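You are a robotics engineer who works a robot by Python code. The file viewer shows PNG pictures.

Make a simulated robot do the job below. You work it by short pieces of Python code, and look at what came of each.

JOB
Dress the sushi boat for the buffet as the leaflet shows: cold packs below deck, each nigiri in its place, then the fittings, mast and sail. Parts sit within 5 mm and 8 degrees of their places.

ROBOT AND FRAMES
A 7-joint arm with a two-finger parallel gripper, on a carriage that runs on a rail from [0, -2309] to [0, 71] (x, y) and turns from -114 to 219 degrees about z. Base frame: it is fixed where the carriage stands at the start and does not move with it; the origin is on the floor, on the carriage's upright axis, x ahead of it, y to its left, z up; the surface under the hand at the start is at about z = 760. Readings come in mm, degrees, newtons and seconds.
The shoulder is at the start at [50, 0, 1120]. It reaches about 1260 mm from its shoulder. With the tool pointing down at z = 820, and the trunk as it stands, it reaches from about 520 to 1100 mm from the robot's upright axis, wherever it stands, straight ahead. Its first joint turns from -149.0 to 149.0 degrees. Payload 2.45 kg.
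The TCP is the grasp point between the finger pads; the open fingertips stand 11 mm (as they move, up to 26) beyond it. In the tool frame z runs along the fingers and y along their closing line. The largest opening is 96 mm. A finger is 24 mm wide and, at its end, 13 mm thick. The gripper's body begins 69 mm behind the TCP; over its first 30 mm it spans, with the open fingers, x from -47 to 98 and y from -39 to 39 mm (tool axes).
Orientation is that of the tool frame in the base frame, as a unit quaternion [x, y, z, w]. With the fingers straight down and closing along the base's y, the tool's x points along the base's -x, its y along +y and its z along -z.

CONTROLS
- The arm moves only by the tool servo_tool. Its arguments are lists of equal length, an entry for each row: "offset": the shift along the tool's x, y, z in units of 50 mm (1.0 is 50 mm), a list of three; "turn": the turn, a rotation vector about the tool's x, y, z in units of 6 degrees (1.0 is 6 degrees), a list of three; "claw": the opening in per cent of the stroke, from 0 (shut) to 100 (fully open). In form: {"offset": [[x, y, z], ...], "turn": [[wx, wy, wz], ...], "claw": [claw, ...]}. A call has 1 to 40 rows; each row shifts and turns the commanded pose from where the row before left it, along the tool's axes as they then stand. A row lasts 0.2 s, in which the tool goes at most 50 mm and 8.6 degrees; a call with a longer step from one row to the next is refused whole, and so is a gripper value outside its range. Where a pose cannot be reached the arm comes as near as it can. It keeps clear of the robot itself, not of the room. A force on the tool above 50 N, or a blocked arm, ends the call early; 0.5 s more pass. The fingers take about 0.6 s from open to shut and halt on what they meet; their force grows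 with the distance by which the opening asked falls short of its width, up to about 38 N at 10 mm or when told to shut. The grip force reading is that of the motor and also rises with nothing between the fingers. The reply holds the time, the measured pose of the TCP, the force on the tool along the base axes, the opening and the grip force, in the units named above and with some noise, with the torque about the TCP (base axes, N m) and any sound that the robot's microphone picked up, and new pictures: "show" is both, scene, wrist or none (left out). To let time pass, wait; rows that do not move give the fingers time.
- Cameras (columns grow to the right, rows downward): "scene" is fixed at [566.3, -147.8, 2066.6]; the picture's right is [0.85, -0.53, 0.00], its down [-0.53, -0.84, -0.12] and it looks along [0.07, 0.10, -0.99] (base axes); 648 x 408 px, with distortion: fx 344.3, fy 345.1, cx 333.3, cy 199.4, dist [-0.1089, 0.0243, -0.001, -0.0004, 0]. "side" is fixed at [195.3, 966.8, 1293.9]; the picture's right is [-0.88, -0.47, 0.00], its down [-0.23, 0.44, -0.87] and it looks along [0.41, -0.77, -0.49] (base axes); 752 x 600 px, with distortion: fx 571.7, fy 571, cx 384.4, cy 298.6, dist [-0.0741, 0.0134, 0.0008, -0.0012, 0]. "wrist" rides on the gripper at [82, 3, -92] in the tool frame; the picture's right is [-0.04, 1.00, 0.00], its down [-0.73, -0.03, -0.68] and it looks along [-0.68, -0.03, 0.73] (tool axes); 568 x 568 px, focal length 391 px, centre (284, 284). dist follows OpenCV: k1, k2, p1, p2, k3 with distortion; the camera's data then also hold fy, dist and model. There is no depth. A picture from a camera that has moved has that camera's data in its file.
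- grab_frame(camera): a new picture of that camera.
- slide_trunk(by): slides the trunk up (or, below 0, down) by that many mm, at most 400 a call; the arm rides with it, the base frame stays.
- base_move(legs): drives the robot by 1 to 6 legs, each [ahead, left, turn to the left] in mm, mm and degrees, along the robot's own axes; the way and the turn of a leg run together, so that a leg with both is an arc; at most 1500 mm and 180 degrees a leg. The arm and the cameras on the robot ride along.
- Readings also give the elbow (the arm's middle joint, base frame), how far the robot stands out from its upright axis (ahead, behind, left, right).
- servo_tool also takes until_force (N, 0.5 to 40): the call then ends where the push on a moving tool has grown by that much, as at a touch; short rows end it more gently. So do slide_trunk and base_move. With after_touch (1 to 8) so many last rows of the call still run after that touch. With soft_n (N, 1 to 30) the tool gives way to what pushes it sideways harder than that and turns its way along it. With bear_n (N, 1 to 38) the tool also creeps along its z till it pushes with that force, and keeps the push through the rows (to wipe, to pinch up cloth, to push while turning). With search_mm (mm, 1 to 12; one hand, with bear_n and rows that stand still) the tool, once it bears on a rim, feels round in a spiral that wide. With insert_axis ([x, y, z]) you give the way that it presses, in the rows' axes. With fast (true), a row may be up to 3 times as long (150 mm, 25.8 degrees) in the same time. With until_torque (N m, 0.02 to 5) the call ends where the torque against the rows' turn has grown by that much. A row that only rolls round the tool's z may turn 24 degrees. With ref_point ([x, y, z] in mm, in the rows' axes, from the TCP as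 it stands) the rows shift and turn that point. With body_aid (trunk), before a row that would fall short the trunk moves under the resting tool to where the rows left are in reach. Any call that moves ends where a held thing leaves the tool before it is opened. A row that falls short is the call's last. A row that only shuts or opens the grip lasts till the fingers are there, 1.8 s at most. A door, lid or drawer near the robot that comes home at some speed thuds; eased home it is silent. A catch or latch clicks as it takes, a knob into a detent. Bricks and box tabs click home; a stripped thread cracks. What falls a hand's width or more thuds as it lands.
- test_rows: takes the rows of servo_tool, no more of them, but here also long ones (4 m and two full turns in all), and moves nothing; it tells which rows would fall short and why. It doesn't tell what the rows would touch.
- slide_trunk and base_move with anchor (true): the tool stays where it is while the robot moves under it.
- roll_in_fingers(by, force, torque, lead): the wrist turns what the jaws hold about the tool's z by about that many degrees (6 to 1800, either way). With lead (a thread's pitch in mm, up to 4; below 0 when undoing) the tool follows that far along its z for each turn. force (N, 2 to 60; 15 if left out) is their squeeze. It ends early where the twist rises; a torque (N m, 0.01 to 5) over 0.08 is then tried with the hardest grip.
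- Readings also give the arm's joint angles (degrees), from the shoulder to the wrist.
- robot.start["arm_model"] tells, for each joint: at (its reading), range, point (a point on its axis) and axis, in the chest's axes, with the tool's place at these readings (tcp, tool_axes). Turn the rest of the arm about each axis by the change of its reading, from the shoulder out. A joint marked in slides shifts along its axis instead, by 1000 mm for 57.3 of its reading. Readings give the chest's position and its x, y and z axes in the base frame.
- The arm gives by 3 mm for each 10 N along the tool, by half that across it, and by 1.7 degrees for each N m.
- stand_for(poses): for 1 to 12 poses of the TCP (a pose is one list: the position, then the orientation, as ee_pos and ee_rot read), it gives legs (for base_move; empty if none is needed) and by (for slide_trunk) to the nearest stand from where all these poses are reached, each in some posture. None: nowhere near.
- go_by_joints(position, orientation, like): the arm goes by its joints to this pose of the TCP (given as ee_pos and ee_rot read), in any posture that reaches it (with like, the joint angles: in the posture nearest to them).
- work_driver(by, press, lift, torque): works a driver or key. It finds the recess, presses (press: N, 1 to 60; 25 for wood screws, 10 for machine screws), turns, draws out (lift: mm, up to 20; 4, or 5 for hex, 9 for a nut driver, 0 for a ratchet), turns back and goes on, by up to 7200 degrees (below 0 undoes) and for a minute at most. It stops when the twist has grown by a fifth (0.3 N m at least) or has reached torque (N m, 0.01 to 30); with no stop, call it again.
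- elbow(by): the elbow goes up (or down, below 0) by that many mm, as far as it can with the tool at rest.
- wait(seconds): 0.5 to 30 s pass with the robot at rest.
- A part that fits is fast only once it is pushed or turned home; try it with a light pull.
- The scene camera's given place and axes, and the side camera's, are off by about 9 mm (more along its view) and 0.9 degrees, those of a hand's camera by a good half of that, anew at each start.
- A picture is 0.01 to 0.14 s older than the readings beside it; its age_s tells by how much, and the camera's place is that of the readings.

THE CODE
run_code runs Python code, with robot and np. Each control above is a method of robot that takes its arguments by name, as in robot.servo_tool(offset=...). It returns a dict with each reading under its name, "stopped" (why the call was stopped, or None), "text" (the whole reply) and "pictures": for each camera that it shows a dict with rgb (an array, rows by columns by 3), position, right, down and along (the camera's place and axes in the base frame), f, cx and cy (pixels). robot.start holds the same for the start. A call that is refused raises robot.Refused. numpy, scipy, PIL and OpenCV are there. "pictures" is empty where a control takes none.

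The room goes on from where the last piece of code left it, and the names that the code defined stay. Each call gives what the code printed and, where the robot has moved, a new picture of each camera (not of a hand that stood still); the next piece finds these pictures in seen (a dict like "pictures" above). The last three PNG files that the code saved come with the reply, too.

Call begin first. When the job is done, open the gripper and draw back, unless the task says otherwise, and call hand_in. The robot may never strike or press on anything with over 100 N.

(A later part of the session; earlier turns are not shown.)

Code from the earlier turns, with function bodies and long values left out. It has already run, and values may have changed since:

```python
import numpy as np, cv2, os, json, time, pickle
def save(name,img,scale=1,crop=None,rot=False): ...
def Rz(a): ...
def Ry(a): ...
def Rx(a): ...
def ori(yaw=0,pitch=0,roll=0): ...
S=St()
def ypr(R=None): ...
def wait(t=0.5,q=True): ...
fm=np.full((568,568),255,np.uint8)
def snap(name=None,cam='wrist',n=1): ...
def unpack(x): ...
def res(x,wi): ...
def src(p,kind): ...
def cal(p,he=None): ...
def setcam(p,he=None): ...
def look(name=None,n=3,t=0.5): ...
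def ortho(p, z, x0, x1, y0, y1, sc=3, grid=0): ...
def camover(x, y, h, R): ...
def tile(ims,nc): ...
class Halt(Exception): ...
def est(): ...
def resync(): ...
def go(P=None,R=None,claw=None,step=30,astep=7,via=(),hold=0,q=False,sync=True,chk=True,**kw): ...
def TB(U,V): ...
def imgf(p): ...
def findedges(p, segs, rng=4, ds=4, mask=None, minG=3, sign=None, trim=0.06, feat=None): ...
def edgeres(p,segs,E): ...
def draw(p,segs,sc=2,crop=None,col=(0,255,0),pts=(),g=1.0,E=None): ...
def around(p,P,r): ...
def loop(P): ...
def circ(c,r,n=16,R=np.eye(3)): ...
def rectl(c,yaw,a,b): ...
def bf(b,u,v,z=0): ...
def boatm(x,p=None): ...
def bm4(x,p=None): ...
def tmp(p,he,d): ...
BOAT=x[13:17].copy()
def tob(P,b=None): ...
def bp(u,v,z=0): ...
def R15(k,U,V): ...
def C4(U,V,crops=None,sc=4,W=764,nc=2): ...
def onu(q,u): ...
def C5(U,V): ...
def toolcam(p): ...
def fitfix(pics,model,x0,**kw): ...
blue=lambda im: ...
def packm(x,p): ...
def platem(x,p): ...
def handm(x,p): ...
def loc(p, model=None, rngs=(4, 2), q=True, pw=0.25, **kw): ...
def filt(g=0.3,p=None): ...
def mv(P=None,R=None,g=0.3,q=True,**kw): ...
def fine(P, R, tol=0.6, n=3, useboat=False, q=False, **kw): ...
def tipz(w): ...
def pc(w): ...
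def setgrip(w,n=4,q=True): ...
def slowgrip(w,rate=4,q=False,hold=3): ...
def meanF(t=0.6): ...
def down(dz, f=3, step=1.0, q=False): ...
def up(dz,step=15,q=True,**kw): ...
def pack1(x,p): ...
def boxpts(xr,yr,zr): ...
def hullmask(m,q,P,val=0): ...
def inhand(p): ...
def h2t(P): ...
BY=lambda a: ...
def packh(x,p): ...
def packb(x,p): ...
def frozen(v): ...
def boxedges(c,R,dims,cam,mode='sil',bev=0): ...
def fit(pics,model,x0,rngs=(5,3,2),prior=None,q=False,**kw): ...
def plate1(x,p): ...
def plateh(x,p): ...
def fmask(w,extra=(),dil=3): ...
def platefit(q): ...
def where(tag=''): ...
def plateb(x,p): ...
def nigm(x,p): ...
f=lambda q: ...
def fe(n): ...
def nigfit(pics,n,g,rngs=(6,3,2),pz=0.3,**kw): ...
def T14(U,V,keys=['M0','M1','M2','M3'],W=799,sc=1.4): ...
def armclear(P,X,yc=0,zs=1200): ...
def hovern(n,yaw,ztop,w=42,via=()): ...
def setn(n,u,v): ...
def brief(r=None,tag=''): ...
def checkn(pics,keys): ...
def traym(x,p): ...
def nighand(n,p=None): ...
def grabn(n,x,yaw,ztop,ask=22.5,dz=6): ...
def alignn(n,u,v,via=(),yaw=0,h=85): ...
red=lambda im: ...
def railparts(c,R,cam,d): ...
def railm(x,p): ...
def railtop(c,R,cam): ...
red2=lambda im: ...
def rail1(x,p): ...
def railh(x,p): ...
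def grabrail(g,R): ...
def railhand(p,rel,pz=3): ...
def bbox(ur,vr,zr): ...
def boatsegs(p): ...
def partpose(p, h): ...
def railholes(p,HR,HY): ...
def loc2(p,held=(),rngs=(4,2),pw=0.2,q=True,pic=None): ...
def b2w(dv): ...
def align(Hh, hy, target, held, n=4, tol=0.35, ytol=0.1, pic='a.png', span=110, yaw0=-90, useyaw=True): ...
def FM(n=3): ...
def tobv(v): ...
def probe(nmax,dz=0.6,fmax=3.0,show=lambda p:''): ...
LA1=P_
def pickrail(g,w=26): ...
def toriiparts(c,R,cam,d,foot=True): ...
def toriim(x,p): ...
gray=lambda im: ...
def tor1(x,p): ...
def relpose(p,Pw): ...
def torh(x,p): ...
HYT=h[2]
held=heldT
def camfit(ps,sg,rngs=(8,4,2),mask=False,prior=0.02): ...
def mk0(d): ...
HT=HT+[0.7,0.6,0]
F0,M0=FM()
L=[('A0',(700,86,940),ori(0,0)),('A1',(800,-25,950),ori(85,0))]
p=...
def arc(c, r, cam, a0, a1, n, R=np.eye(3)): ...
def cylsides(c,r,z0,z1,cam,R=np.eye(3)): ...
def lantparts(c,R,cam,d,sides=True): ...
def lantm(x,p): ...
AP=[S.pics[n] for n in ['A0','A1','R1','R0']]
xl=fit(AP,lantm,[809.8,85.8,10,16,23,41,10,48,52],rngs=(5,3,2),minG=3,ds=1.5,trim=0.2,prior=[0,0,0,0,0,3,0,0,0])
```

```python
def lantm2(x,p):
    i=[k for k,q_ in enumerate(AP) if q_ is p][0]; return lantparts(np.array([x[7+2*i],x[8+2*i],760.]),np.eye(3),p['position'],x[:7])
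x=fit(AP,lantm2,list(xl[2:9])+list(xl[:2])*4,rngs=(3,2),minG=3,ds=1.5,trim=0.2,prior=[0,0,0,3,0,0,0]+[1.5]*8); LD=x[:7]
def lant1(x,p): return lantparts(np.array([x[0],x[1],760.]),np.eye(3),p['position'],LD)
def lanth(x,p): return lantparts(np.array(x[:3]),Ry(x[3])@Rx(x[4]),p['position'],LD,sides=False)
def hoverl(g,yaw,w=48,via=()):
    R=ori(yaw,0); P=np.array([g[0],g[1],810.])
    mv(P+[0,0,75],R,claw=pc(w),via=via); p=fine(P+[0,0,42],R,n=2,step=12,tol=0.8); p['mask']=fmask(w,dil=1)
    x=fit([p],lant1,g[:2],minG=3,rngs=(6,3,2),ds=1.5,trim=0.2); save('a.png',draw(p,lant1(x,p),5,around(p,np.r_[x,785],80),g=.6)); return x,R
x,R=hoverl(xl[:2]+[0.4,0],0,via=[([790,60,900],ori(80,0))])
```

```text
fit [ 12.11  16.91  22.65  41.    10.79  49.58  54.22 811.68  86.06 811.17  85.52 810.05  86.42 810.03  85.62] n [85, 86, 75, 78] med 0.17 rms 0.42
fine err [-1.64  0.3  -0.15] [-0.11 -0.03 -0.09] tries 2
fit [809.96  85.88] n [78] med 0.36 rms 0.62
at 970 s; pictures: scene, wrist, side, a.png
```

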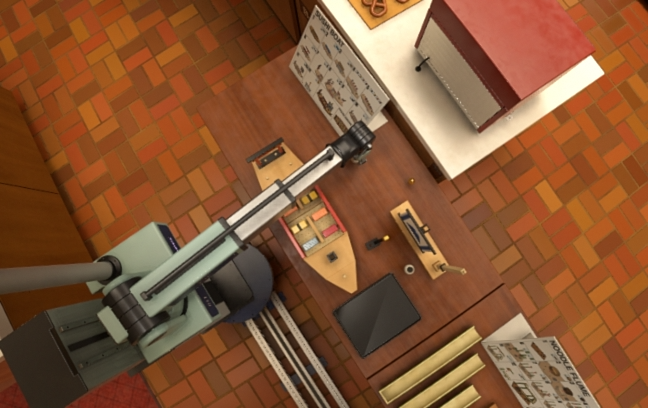

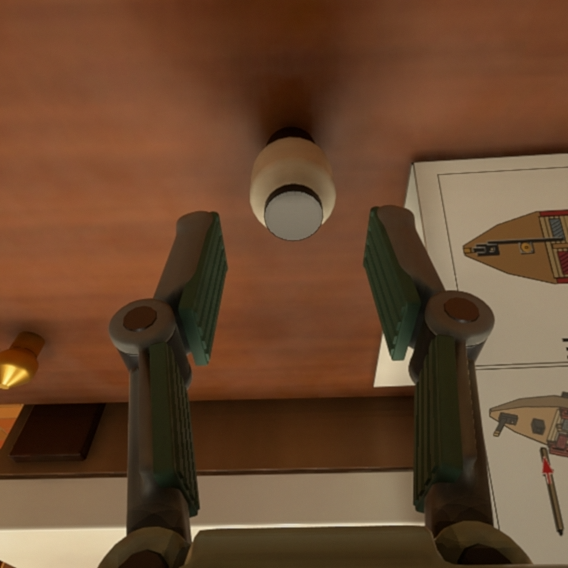

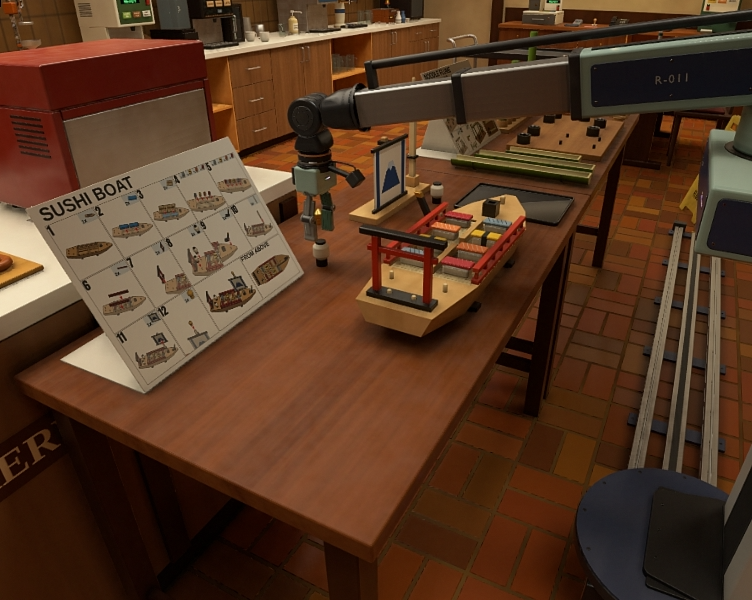

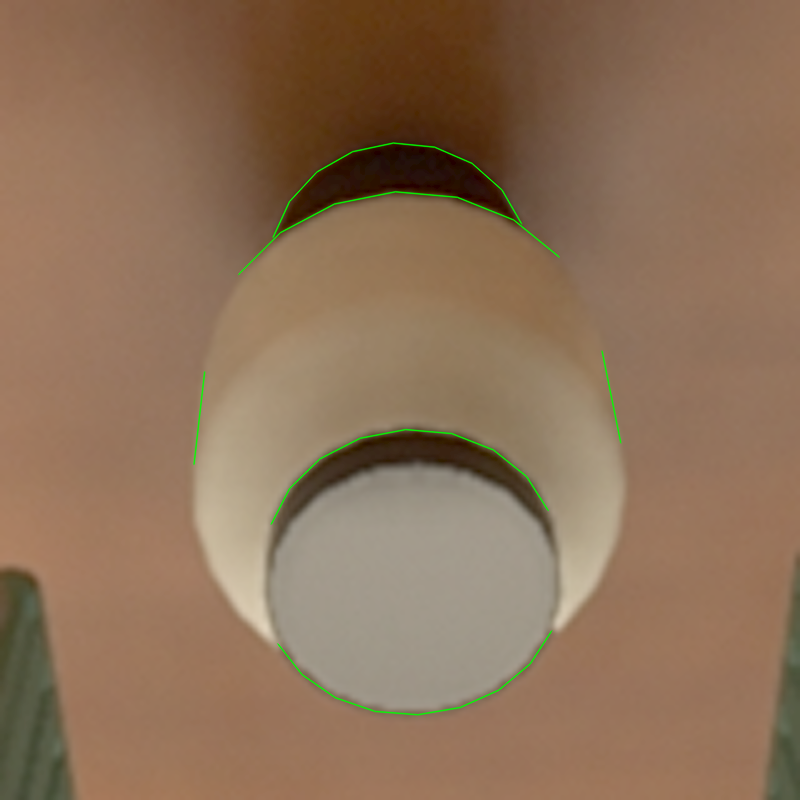

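```python
def lanthand(p,z0,pic='a.png'):
    q=inhand(p); q['mask']=fmask(p['w'],dil=0); q['mask'][:,255:335]=255
    x=fit([q],lanth,[0,0,z0,0,0],minG=3,rngs=(8,4,2),ds=1.2,trim=0.2,prior=[0,0,3,0.5,0.5]); save(pic,draw(q,lanth(x,q),5,around(q,[0,0,-20],85),g=.6,E=S.Es[0])); return x
def grabl(g,R):
    P=np.array([g[0],g[1],810.]); mv(P+[0,0,14],R,step=10); mv(P,R,step=4)
    pa=look(); slowgrip(39,rate=4.5,hold=1,q=True); r=slowgrip(27,rate=2); pb=look()
    z0=760-(pa['T'][2]+pb['T'][2])/2; print('z0',z0); h0=lanthand(pb,z0)
    if not 31<r['grip_width']<36: raise Halt('grip?')
    up(8,step=2); up(50); return lanthand(look(),z0),z0
HL,z0=grabl([810.7,85.9],R)
```

```text
t 976.9 pos [811.3, 86.1, 811.1] ypr [-0.    0.11 -0.11] F [0.5, 0.7, 0.1] M [0.04, -0.02, 0.03] w 33.8 gf 21.2 stop 
    > mean force: [0.19, -0.15, -0.07]
z0 -51.108627872298484
fit [  0.41  -0.17 -50.38   0.06   0.16] n [78] med 0.34 rms 0.47
fit [  0.44  -0.21 -50.17  -0.2    0.12] n [77] med 0.27 rms 0.39
at 980 s; pictures: scene, wrist, side, a.png
```

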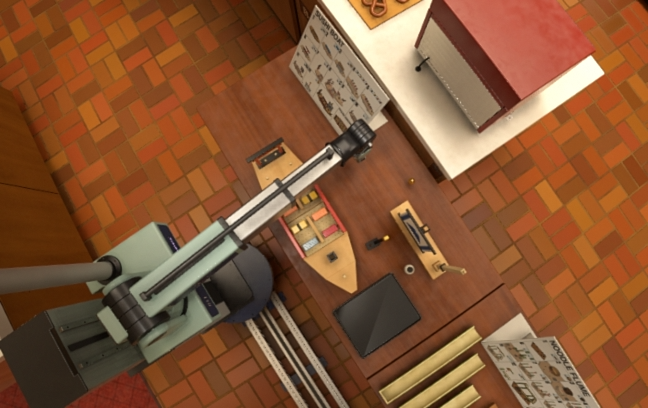

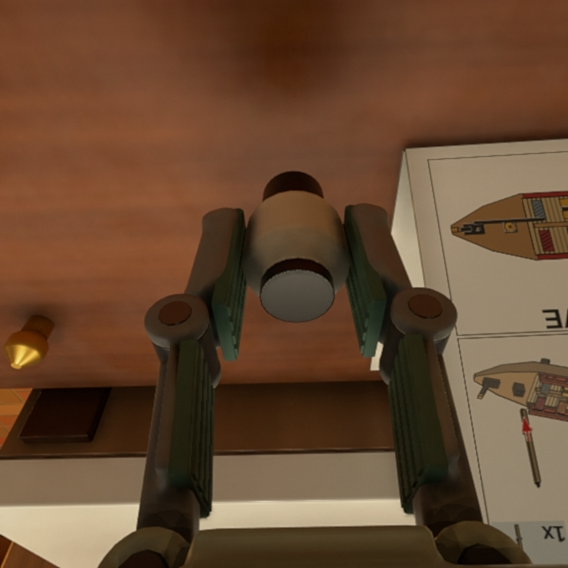

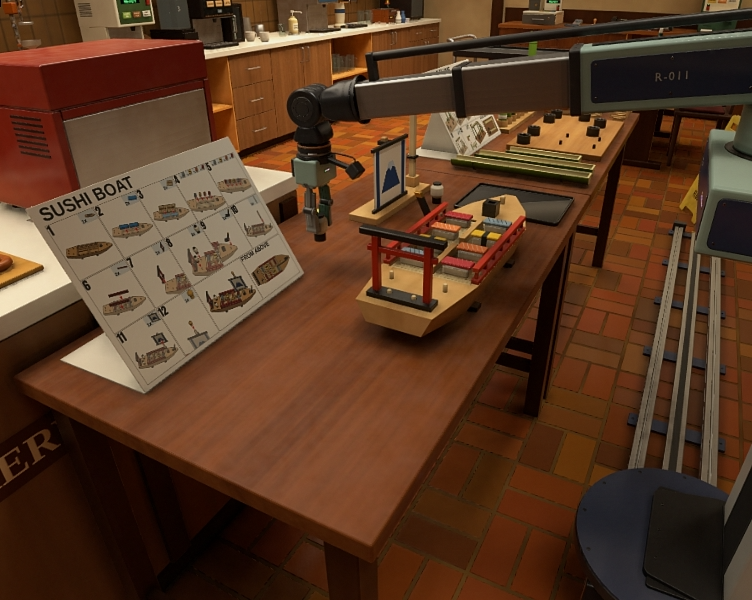

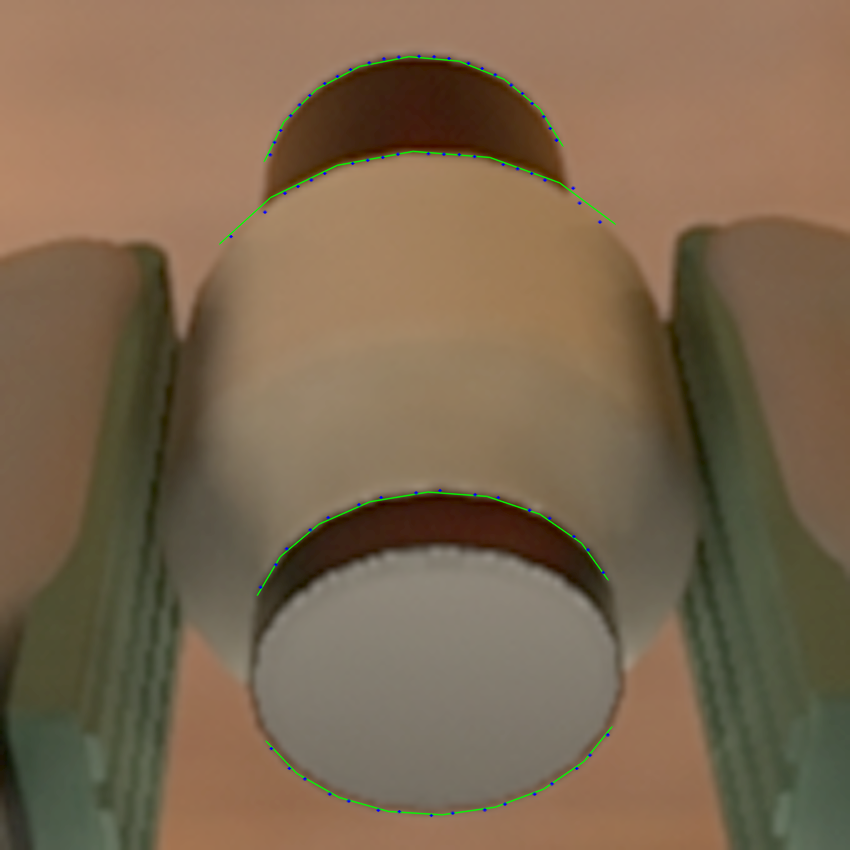

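```python
def pegm(u,v):
    return lambda x,p: arc(bp(x[0],x[1],0),4,p['position'],-75,75,8)
def overpeg(HL,u,v,via):
    global held,R
    held=[boxpts([-18,18],[-18,18],[-5,32]),boxpts([-13,13],[-13,13],[30,51])]
    R=BY(0); t=bp(u,v,0)-Rz(BOAT[2])@HL[:3]
    mv(t+[0,-25,95],R,via=via); mv(t+[0,0,85],R,step=10); mv(t+[0,0,42],R,step=10)
    p=loc2(look(),held,q=False,pic='a.png',rngs=(6,3,2)); print('foot',partpose(p,HL[:3]))
    p['mask']=False; x=fit([p],pegm(u,v),[u,v],minG=2,rngs=(3,2),ds=0.8,trim=0.2); print('peg seen at',x)
    save('b.png',draw(p,pegm(u,v)([u,v],p),10,around(p,bp(u,v,10),40),E=S.Es[0]))
    return p
p=overpeg(HL,-180,-50,[([800,80,970],S.cR),([620,120,975],ori(0,0))])
```

```text
loc d [-0.54 -0.68  0.32  5.1   0.75  0.68] n 100 med 0.12
foot [-179.45  -50.2    43.19]
fit [-179.6   -50.12] n [16] med 0.04 rms 0.07
peg seen at [-179.6   -50.12]
at 989 s; pictures: scene, wrist, side, a.png, b.png
```

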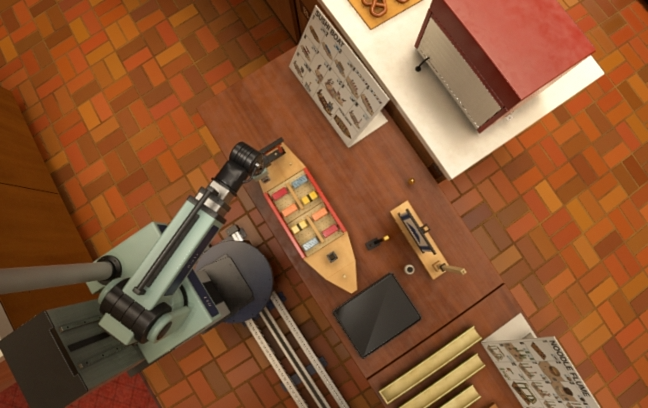

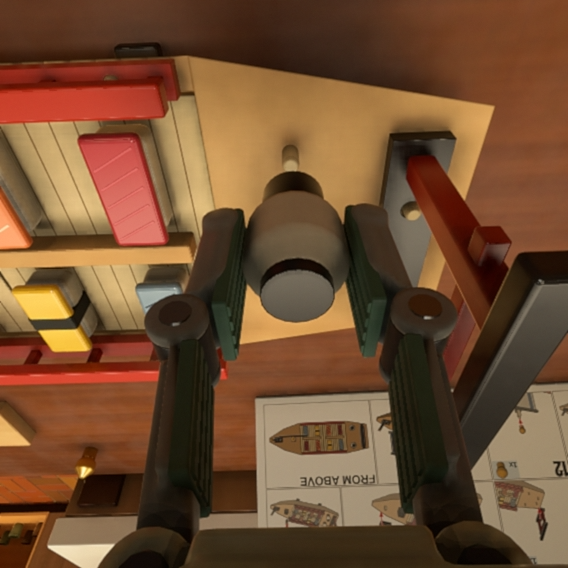

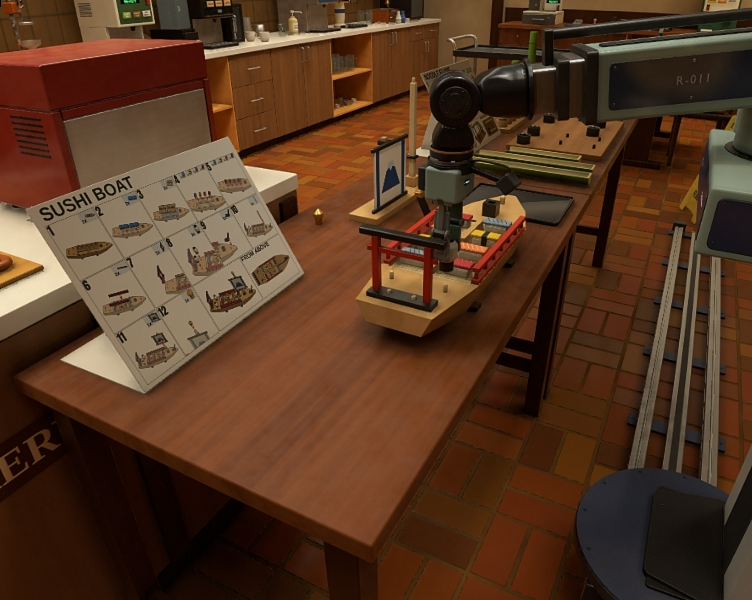

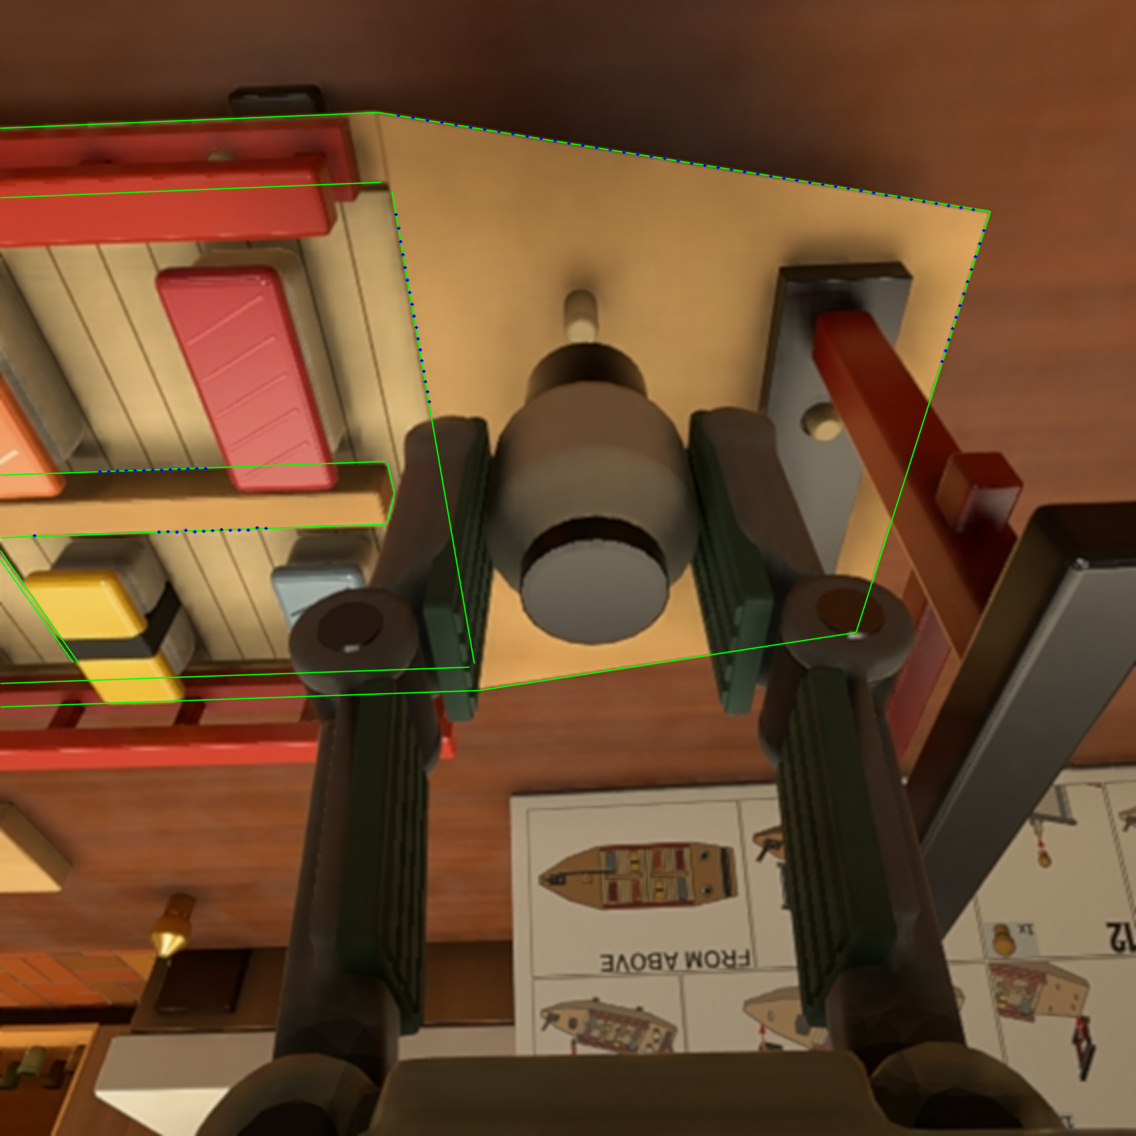

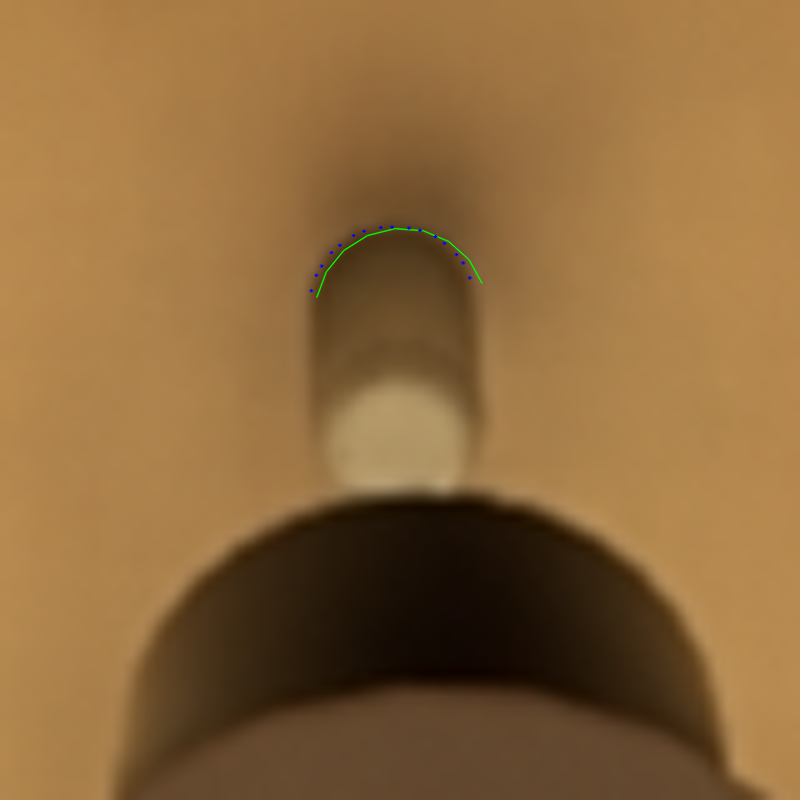

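```python
import inspect, os
print(os.getcwd(), sorted(os.listdir('.'))[:200])
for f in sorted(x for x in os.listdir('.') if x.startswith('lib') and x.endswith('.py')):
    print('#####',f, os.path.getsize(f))
print(brief())
print(HL, held is not None)
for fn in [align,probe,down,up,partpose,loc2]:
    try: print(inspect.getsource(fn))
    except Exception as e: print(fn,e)
```

```text
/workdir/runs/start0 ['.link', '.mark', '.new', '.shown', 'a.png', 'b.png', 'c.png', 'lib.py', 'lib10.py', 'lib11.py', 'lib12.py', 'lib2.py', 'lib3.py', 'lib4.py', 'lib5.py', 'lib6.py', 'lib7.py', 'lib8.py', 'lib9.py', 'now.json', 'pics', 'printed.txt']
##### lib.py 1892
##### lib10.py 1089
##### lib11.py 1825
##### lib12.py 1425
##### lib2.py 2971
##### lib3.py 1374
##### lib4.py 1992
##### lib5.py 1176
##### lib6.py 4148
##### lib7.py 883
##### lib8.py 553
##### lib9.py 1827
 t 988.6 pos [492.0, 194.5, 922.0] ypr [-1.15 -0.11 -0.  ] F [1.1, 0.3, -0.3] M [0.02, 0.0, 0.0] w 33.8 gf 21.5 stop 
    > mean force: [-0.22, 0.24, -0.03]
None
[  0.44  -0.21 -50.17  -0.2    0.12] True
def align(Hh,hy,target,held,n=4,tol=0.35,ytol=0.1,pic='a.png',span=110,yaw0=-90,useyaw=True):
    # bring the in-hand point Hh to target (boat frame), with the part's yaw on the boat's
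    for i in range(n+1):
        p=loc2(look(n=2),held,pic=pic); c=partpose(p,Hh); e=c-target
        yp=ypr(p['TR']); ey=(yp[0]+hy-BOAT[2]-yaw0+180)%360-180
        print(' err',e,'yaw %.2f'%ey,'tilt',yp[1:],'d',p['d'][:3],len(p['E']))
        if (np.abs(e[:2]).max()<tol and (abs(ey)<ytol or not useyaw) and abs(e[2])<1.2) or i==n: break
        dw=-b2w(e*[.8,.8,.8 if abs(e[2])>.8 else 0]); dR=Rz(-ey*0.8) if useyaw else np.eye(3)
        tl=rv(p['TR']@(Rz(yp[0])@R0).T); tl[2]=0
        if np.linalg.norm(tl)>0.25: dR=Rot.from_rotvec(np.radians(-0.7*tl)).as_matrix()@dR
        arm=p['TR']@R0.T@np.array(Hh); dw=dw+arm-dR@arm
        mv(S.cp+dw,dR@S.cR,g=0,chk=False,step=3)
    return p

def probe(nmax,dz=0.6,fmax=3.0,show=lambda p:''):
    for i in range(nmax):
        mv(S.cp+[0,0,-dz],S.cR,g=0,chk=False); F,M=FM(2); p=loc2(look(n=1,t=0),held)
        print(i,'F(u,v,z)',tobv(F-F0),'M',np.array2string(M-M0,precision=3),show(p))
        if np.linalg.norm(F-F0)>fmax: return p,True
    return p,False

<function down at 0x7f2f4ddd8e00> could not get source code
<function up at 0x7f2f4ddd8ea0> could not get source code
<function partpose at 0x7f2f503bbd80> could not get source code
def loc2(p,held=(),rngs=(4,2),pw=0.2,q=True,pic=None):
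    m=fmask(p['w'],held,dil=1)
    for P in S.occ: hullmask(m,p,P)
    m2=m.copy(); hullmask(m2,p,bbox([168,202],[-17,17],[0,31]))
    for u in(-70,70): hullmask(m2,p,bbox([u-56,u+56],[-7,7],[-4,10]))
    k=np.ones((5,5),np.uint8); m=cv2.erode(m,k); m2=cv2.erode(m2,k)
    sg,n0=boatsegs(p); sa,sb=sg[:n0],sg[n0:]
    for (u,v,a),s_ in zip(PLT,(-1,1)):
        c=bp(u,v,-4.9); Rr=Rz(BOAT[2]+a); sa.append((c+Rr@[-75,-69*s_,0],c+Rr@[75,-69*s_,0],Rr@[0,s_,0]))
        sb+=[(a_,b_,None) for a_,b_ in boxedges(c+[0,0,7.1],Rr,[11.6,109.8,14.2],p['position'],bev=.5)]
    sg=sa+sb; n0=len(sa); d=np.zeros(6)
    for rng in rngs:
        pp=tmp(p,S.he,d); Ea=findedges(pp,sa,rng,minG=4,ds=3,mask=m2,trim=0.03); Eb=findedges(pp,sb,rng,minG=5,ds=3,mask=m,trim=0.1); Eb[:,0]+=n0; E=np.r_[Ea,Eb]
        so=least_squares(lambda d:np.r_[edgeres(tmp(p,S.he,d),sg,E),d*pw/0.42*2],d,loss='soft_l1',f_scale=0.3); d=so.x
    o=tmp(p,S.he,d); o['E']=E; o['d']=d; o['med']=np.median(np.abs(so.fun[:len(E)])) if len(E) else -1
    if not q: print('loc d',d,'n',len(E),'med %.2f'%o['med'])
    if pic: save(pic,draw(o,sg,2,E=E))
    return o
at 989 s; pictures: none, as the robot has not moved
```

```python
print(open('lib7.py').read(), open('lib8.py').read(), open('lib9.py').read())
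mv(S.cp+[0,0,-23],S.cR,g=0,step=6)
p=align(HL[:3],0,np.array([-179.7,-50,17.5]),held,n=5,yaw0=0,useyaw=False,tol=0.4)
brief()
```

```text
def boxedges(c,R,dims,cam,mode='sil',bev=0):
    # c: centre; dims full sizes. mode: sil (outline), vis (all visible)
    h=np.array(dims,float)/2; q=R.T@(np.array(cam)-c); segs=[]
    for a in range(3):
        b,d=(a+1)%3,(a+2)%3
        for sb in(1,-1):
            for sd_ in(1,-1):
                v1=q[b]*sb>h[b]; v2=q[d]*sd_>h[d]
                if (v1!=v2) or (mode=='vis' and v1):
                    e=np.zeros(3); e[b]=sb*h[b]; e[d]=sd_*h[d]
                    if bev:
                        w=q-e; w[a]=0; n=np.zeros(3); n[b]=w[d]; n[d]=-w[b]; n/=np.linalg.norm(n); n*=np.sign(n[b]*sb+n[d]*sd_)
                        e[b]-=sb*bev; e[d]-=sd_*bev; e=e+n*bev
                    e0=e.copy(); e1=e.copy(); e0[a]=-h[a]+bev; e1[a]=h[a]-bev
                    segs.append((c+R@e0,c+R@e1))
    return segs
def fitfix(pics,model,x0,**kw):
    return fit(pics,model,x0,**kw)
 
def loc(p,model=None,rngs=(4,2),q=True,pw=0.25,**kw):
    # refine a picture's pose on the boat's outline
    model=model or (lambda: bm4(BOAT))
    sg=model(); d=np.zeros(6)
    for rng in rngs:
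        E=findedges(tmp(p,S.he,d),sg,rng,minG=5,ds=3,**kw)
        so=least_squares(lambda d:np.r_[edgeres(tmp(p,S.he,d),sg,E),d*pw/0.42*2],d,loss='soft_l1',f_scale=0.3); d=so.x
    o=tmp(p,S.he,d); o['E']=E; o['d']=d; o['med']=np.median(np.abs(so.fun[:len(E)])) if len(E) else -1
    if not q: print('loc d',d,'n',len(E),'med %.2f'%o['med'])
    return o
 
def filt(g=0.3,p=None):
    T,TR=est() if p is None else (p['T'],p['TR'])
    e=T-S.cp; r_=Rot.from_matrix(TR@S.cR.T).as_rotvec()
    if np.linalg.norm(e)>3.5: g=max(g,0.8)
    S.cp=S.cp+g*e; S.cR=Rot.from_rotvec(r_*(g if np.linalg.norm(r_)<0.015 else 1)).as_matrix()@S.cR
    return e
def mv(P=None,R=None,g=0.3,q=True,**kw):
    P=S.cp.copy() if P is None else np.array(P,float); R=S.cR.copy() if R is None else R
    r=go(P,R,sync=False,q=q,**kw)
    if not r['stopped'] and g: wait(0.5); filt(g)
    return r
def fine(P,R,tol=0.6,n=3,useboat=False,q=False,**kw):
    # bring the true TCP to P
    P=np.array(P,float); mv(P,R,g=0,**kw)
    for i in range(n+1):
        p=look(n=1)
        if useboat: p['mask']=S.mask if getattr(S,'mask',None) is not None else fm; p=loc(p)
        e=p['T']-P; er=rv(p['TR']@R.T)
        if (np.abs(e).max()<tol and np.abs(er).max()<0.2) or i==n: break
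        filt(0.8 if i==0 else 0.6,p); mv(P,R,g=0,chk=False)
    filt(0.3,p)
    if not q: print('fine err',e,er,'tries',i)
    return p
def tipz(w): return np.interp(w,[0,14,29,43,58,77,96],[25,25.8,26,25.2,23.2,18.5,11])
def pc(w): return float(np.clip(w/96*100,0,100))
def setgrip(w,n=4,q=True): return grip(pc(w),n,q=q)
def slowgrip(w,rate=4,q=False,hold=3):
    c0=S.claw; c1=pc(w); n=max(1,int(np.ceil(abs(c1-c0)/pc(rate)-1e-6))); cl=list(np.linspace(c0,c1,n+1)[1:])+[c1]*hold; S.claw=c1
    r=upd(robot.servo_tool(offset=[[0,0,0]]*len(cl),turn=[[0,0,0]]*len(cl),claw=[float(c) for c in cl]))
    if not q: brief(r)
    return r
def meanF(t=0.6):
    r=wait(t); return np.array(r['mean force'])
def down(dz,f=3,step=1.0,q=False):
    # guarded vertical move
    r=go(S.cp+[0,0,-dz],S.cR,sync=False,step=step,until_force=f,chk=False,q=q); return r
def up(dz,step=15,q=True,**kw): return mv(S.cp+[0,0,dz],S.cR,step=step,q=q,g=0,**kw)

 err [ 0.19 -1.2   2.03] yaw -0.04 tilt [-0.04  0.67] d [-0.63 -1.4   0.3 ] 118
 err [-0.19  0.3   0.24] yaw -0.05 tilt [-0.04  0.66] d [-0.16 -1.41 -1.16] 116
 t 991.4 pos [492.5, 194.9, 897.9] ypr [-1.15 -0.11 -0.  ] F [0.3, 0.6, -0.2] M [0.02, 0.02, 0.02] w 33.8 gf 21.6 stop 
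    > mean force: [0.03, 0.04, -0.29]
at 991 s; pictures: scene, wrist, side, a.png
```

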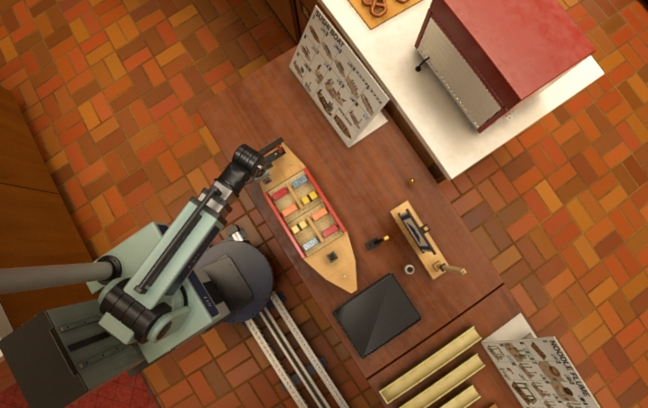

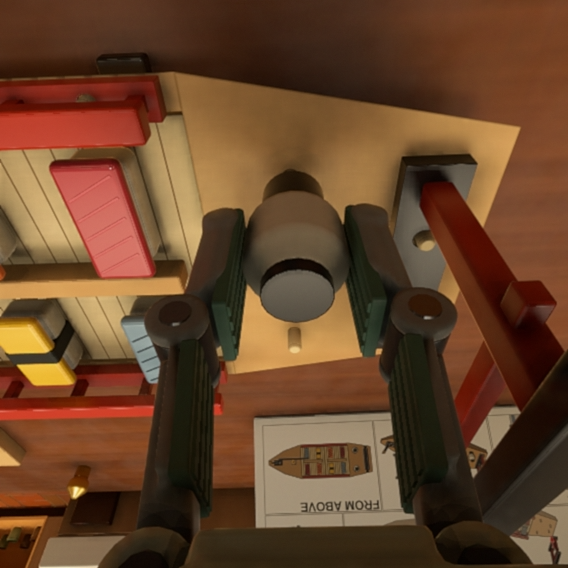

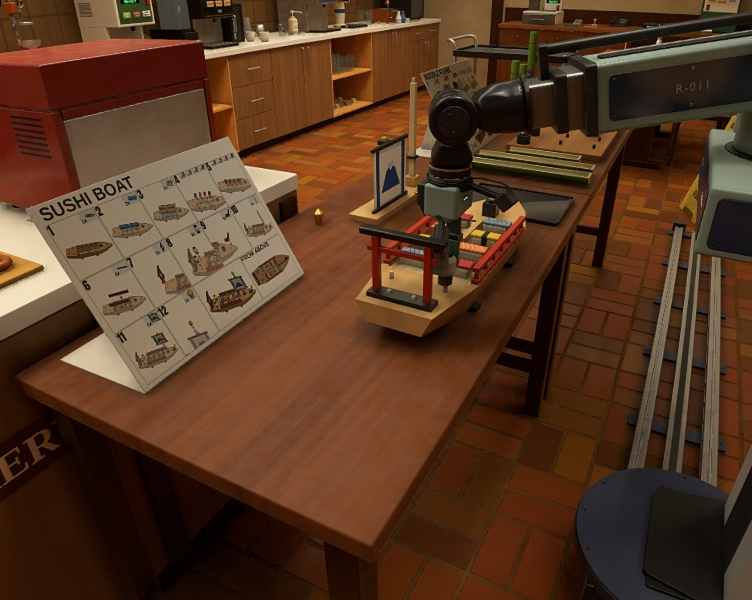

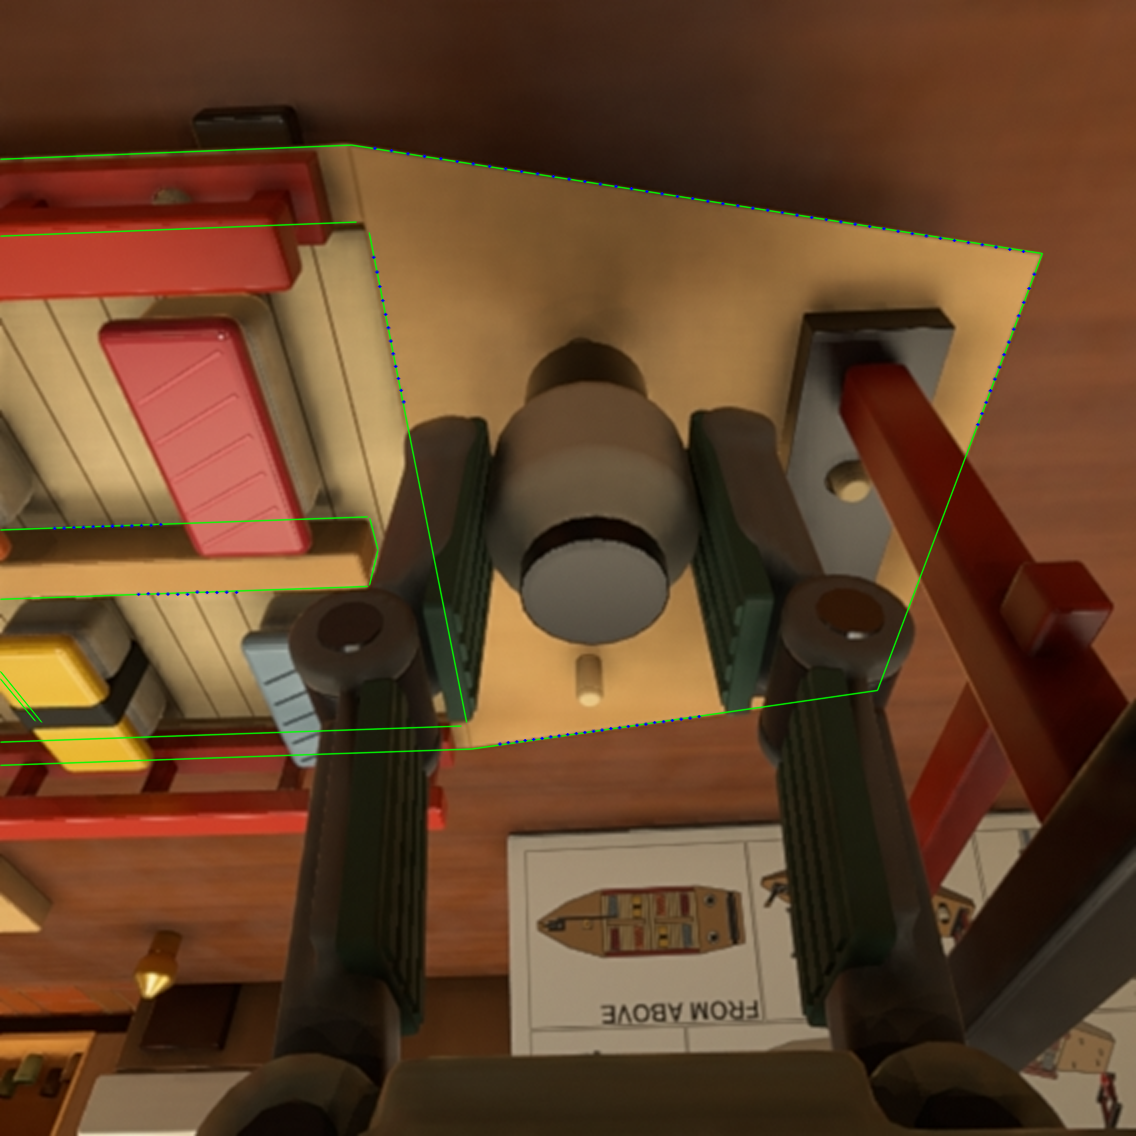

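```python
F0,M0=FM(); p,hit=probe(14,show=lambda p:partpose(p,HL[:3])); print(hit)
```

```text
0 F(u,v,z) [ 0.23 -0.05 -0.23] M [-0.017  0.008  0.032] [-179.91  -49.74   16.68]
1 F(u,v,z) [-0.1   0.11 -0.  ] M [-0.007  0.003  0.002] [-179.92  -49.74   16.68]
2 F(u,v,z) [0.35 0.33 0.3 ] M [-0.007 -0.017  0.012] [-179.07  -50.28   15.67]
3 F(u,v,z) [-0.12  0.05 -0.2 ] M [-0.007  0.038 -0.003] [-179.1   -50.25   14.6 ]
4 F(u,v,z) [0.04 0.11 0.01] M [0.003 0.013 0.002] [-179.11  -50.25   14.6 ]
5 F(u,v,z) [0.25 0.51 0.02] M [ 0.003 -0.002  0.007] [-179.1   -50.23   14.54]
6 F(u,v,z) [ 0.05 -0.04  0.21] M [ 0.003 -0.022  0.032] [-179.95  -49.75   13.59]
7 F(u,v,z) [0.04 0.1  0.18] M [-0.022 -0.032  0.002] [-179.4   -50.06   12.72]
8 F(u,v,z) [0.33 0.25 0.13] M [-0.017 -0.002  0.012] [-179.39  -50.06   12.72]
9 F(u,v,z) [0.08 0.24 0.11] M [ 0.003 -0.022  0.007] [-179.37  -50.06   11.66]
10 F(u,v,z) [ 0.05 -0.04 -0.01] M [-0.012 -0.017  0.017] [-179.39  -50.05   11.65]
11 F(u,v,z) [ 0.07 -0.    0.05] M [-0.027 -0.017  0.012] [-179.36  -50.09   10.67]
12 F(u,v,z) [ 0.01  0.03 -0.26] M [ 0.003 -0.007  0.007] [-179.38  -50.05    9.59]
13 F(u,v,z) [ 0.24  0.14 -0.26] M [0.008 0.008 0.017] [-179.39  -50.04    9.58]
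False
at 1013 s; pictures: scene, wrist, side
```

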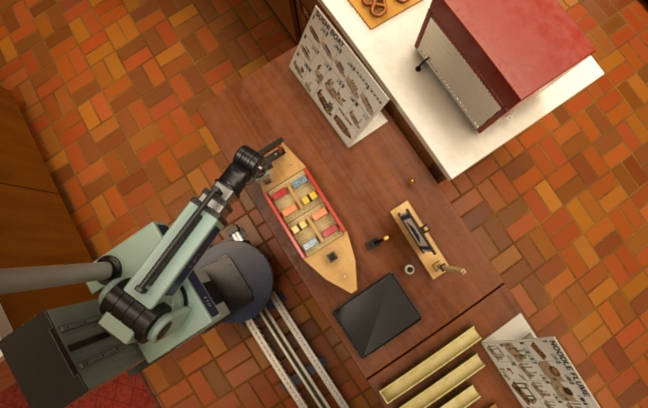

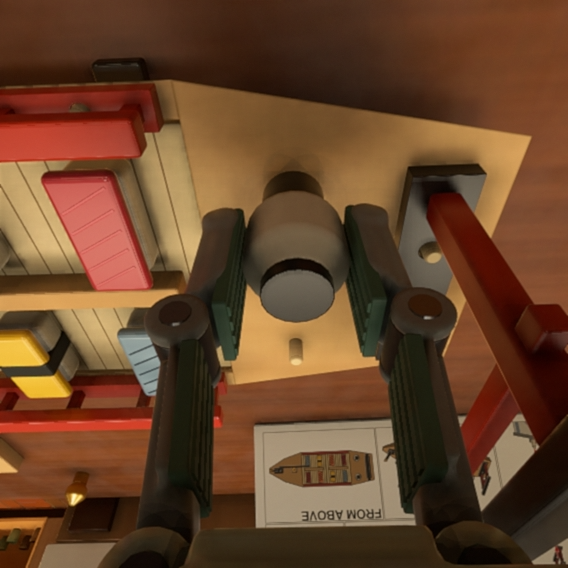

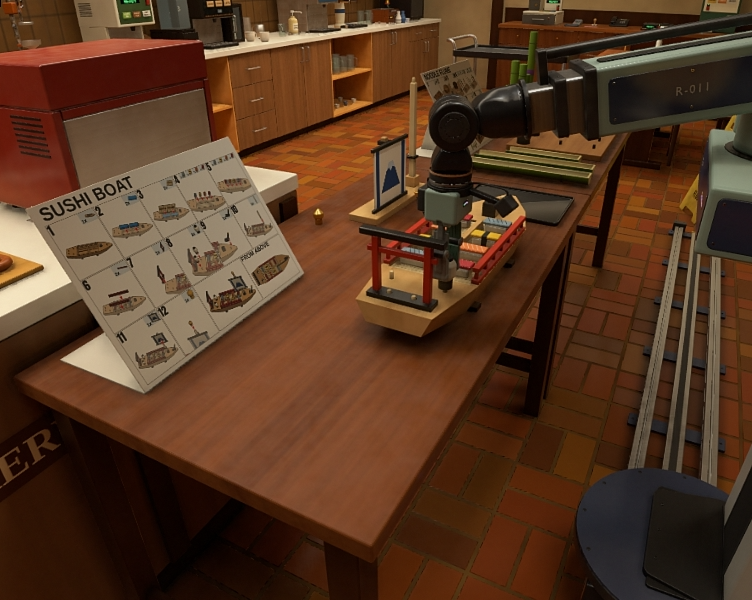

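```python
down(13,f=3,step=0.7); F,M=FM(); p=loc2(look(n=2),held); print(tobv(F-F0),M-M0,partpose(p,HL[:3]))
```

```text
t 1016.2 pos [492.4, 195.1, 880.5] ypr [-1.15 -0.11 -0.  ] F [-0.4, -0.8, 0.3] M [0.01, -0.04, 0.02] w 33.8 gf 21.6 stop stopped in row 14: the force on the tool changed by as much as was ask
[-0.04  0.21  0.19] [-0.02 -0.02  0.02] [-179.53  -50.16    1.16]
at 1018 s; pictures: scene, wrist, side
```

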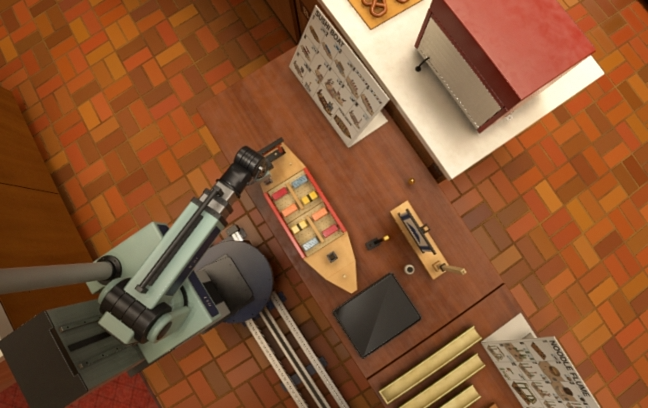

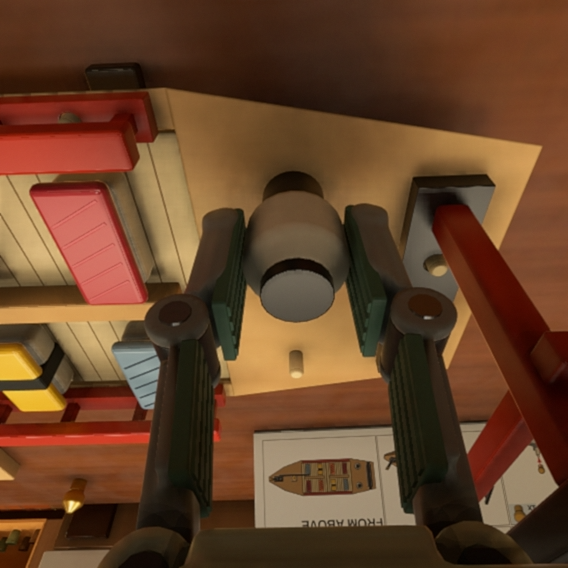

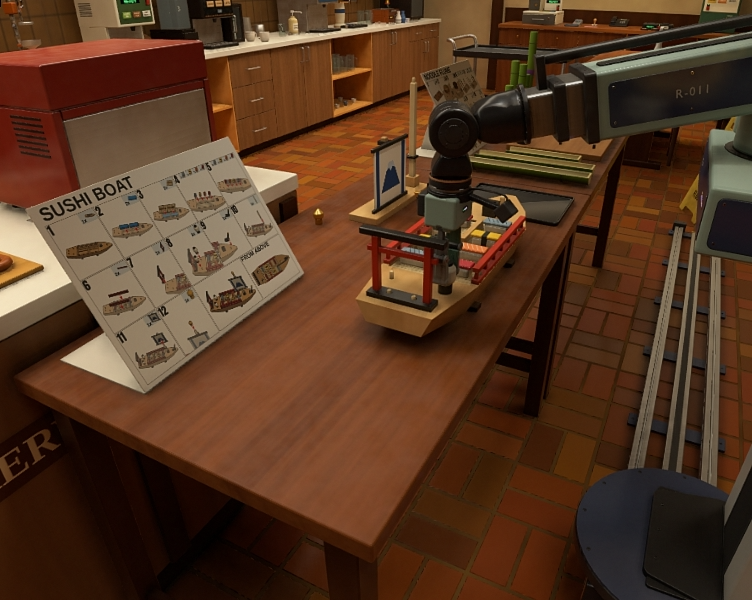

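```python
slowgrip(44,rate=3); held=()
up(25,step=6); pa=look('LA1'); brief()
up(100,step=15); pb=look('LA2'); brief()
S.occ.append(bbox([-197,-163],[-67,-33],[0,55]))
pa=loc2(pa); pb=loc2(pb)
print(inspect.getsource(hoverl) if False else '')
try:
    print(LD)
    for p_ in (pa,pb):
        sg=lantparts(bp(-180,-50,0),np.eye(3),p_['position'],LD)
        save('a.png' if p_ is pa else 'b.png',draw(p_,sg,4,around(p_,bp(-180,-50,25),130)))
except Exception as e: print(e)
```

```text
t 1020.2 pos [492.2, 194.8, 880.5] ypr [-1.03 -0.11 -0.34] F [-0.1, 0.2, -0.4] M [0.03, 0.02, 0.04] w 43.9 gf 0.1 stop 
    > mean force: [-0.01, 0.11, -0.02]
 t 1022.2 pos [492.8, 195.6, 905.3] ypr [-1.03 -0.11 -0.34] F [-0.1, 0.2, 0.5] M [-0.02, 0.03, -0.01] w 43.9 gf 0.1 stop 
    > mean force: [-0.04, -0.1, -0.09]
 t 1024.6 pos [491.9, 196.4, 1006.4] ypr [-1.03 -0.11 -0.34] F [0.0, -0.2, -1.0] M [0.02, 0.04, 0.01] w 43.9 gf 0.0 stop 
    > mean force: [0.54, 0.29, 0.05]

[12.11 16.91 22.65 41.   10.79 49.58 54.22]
at 1025 s; pictures: scene, wrist, side, a.png, b.png
```

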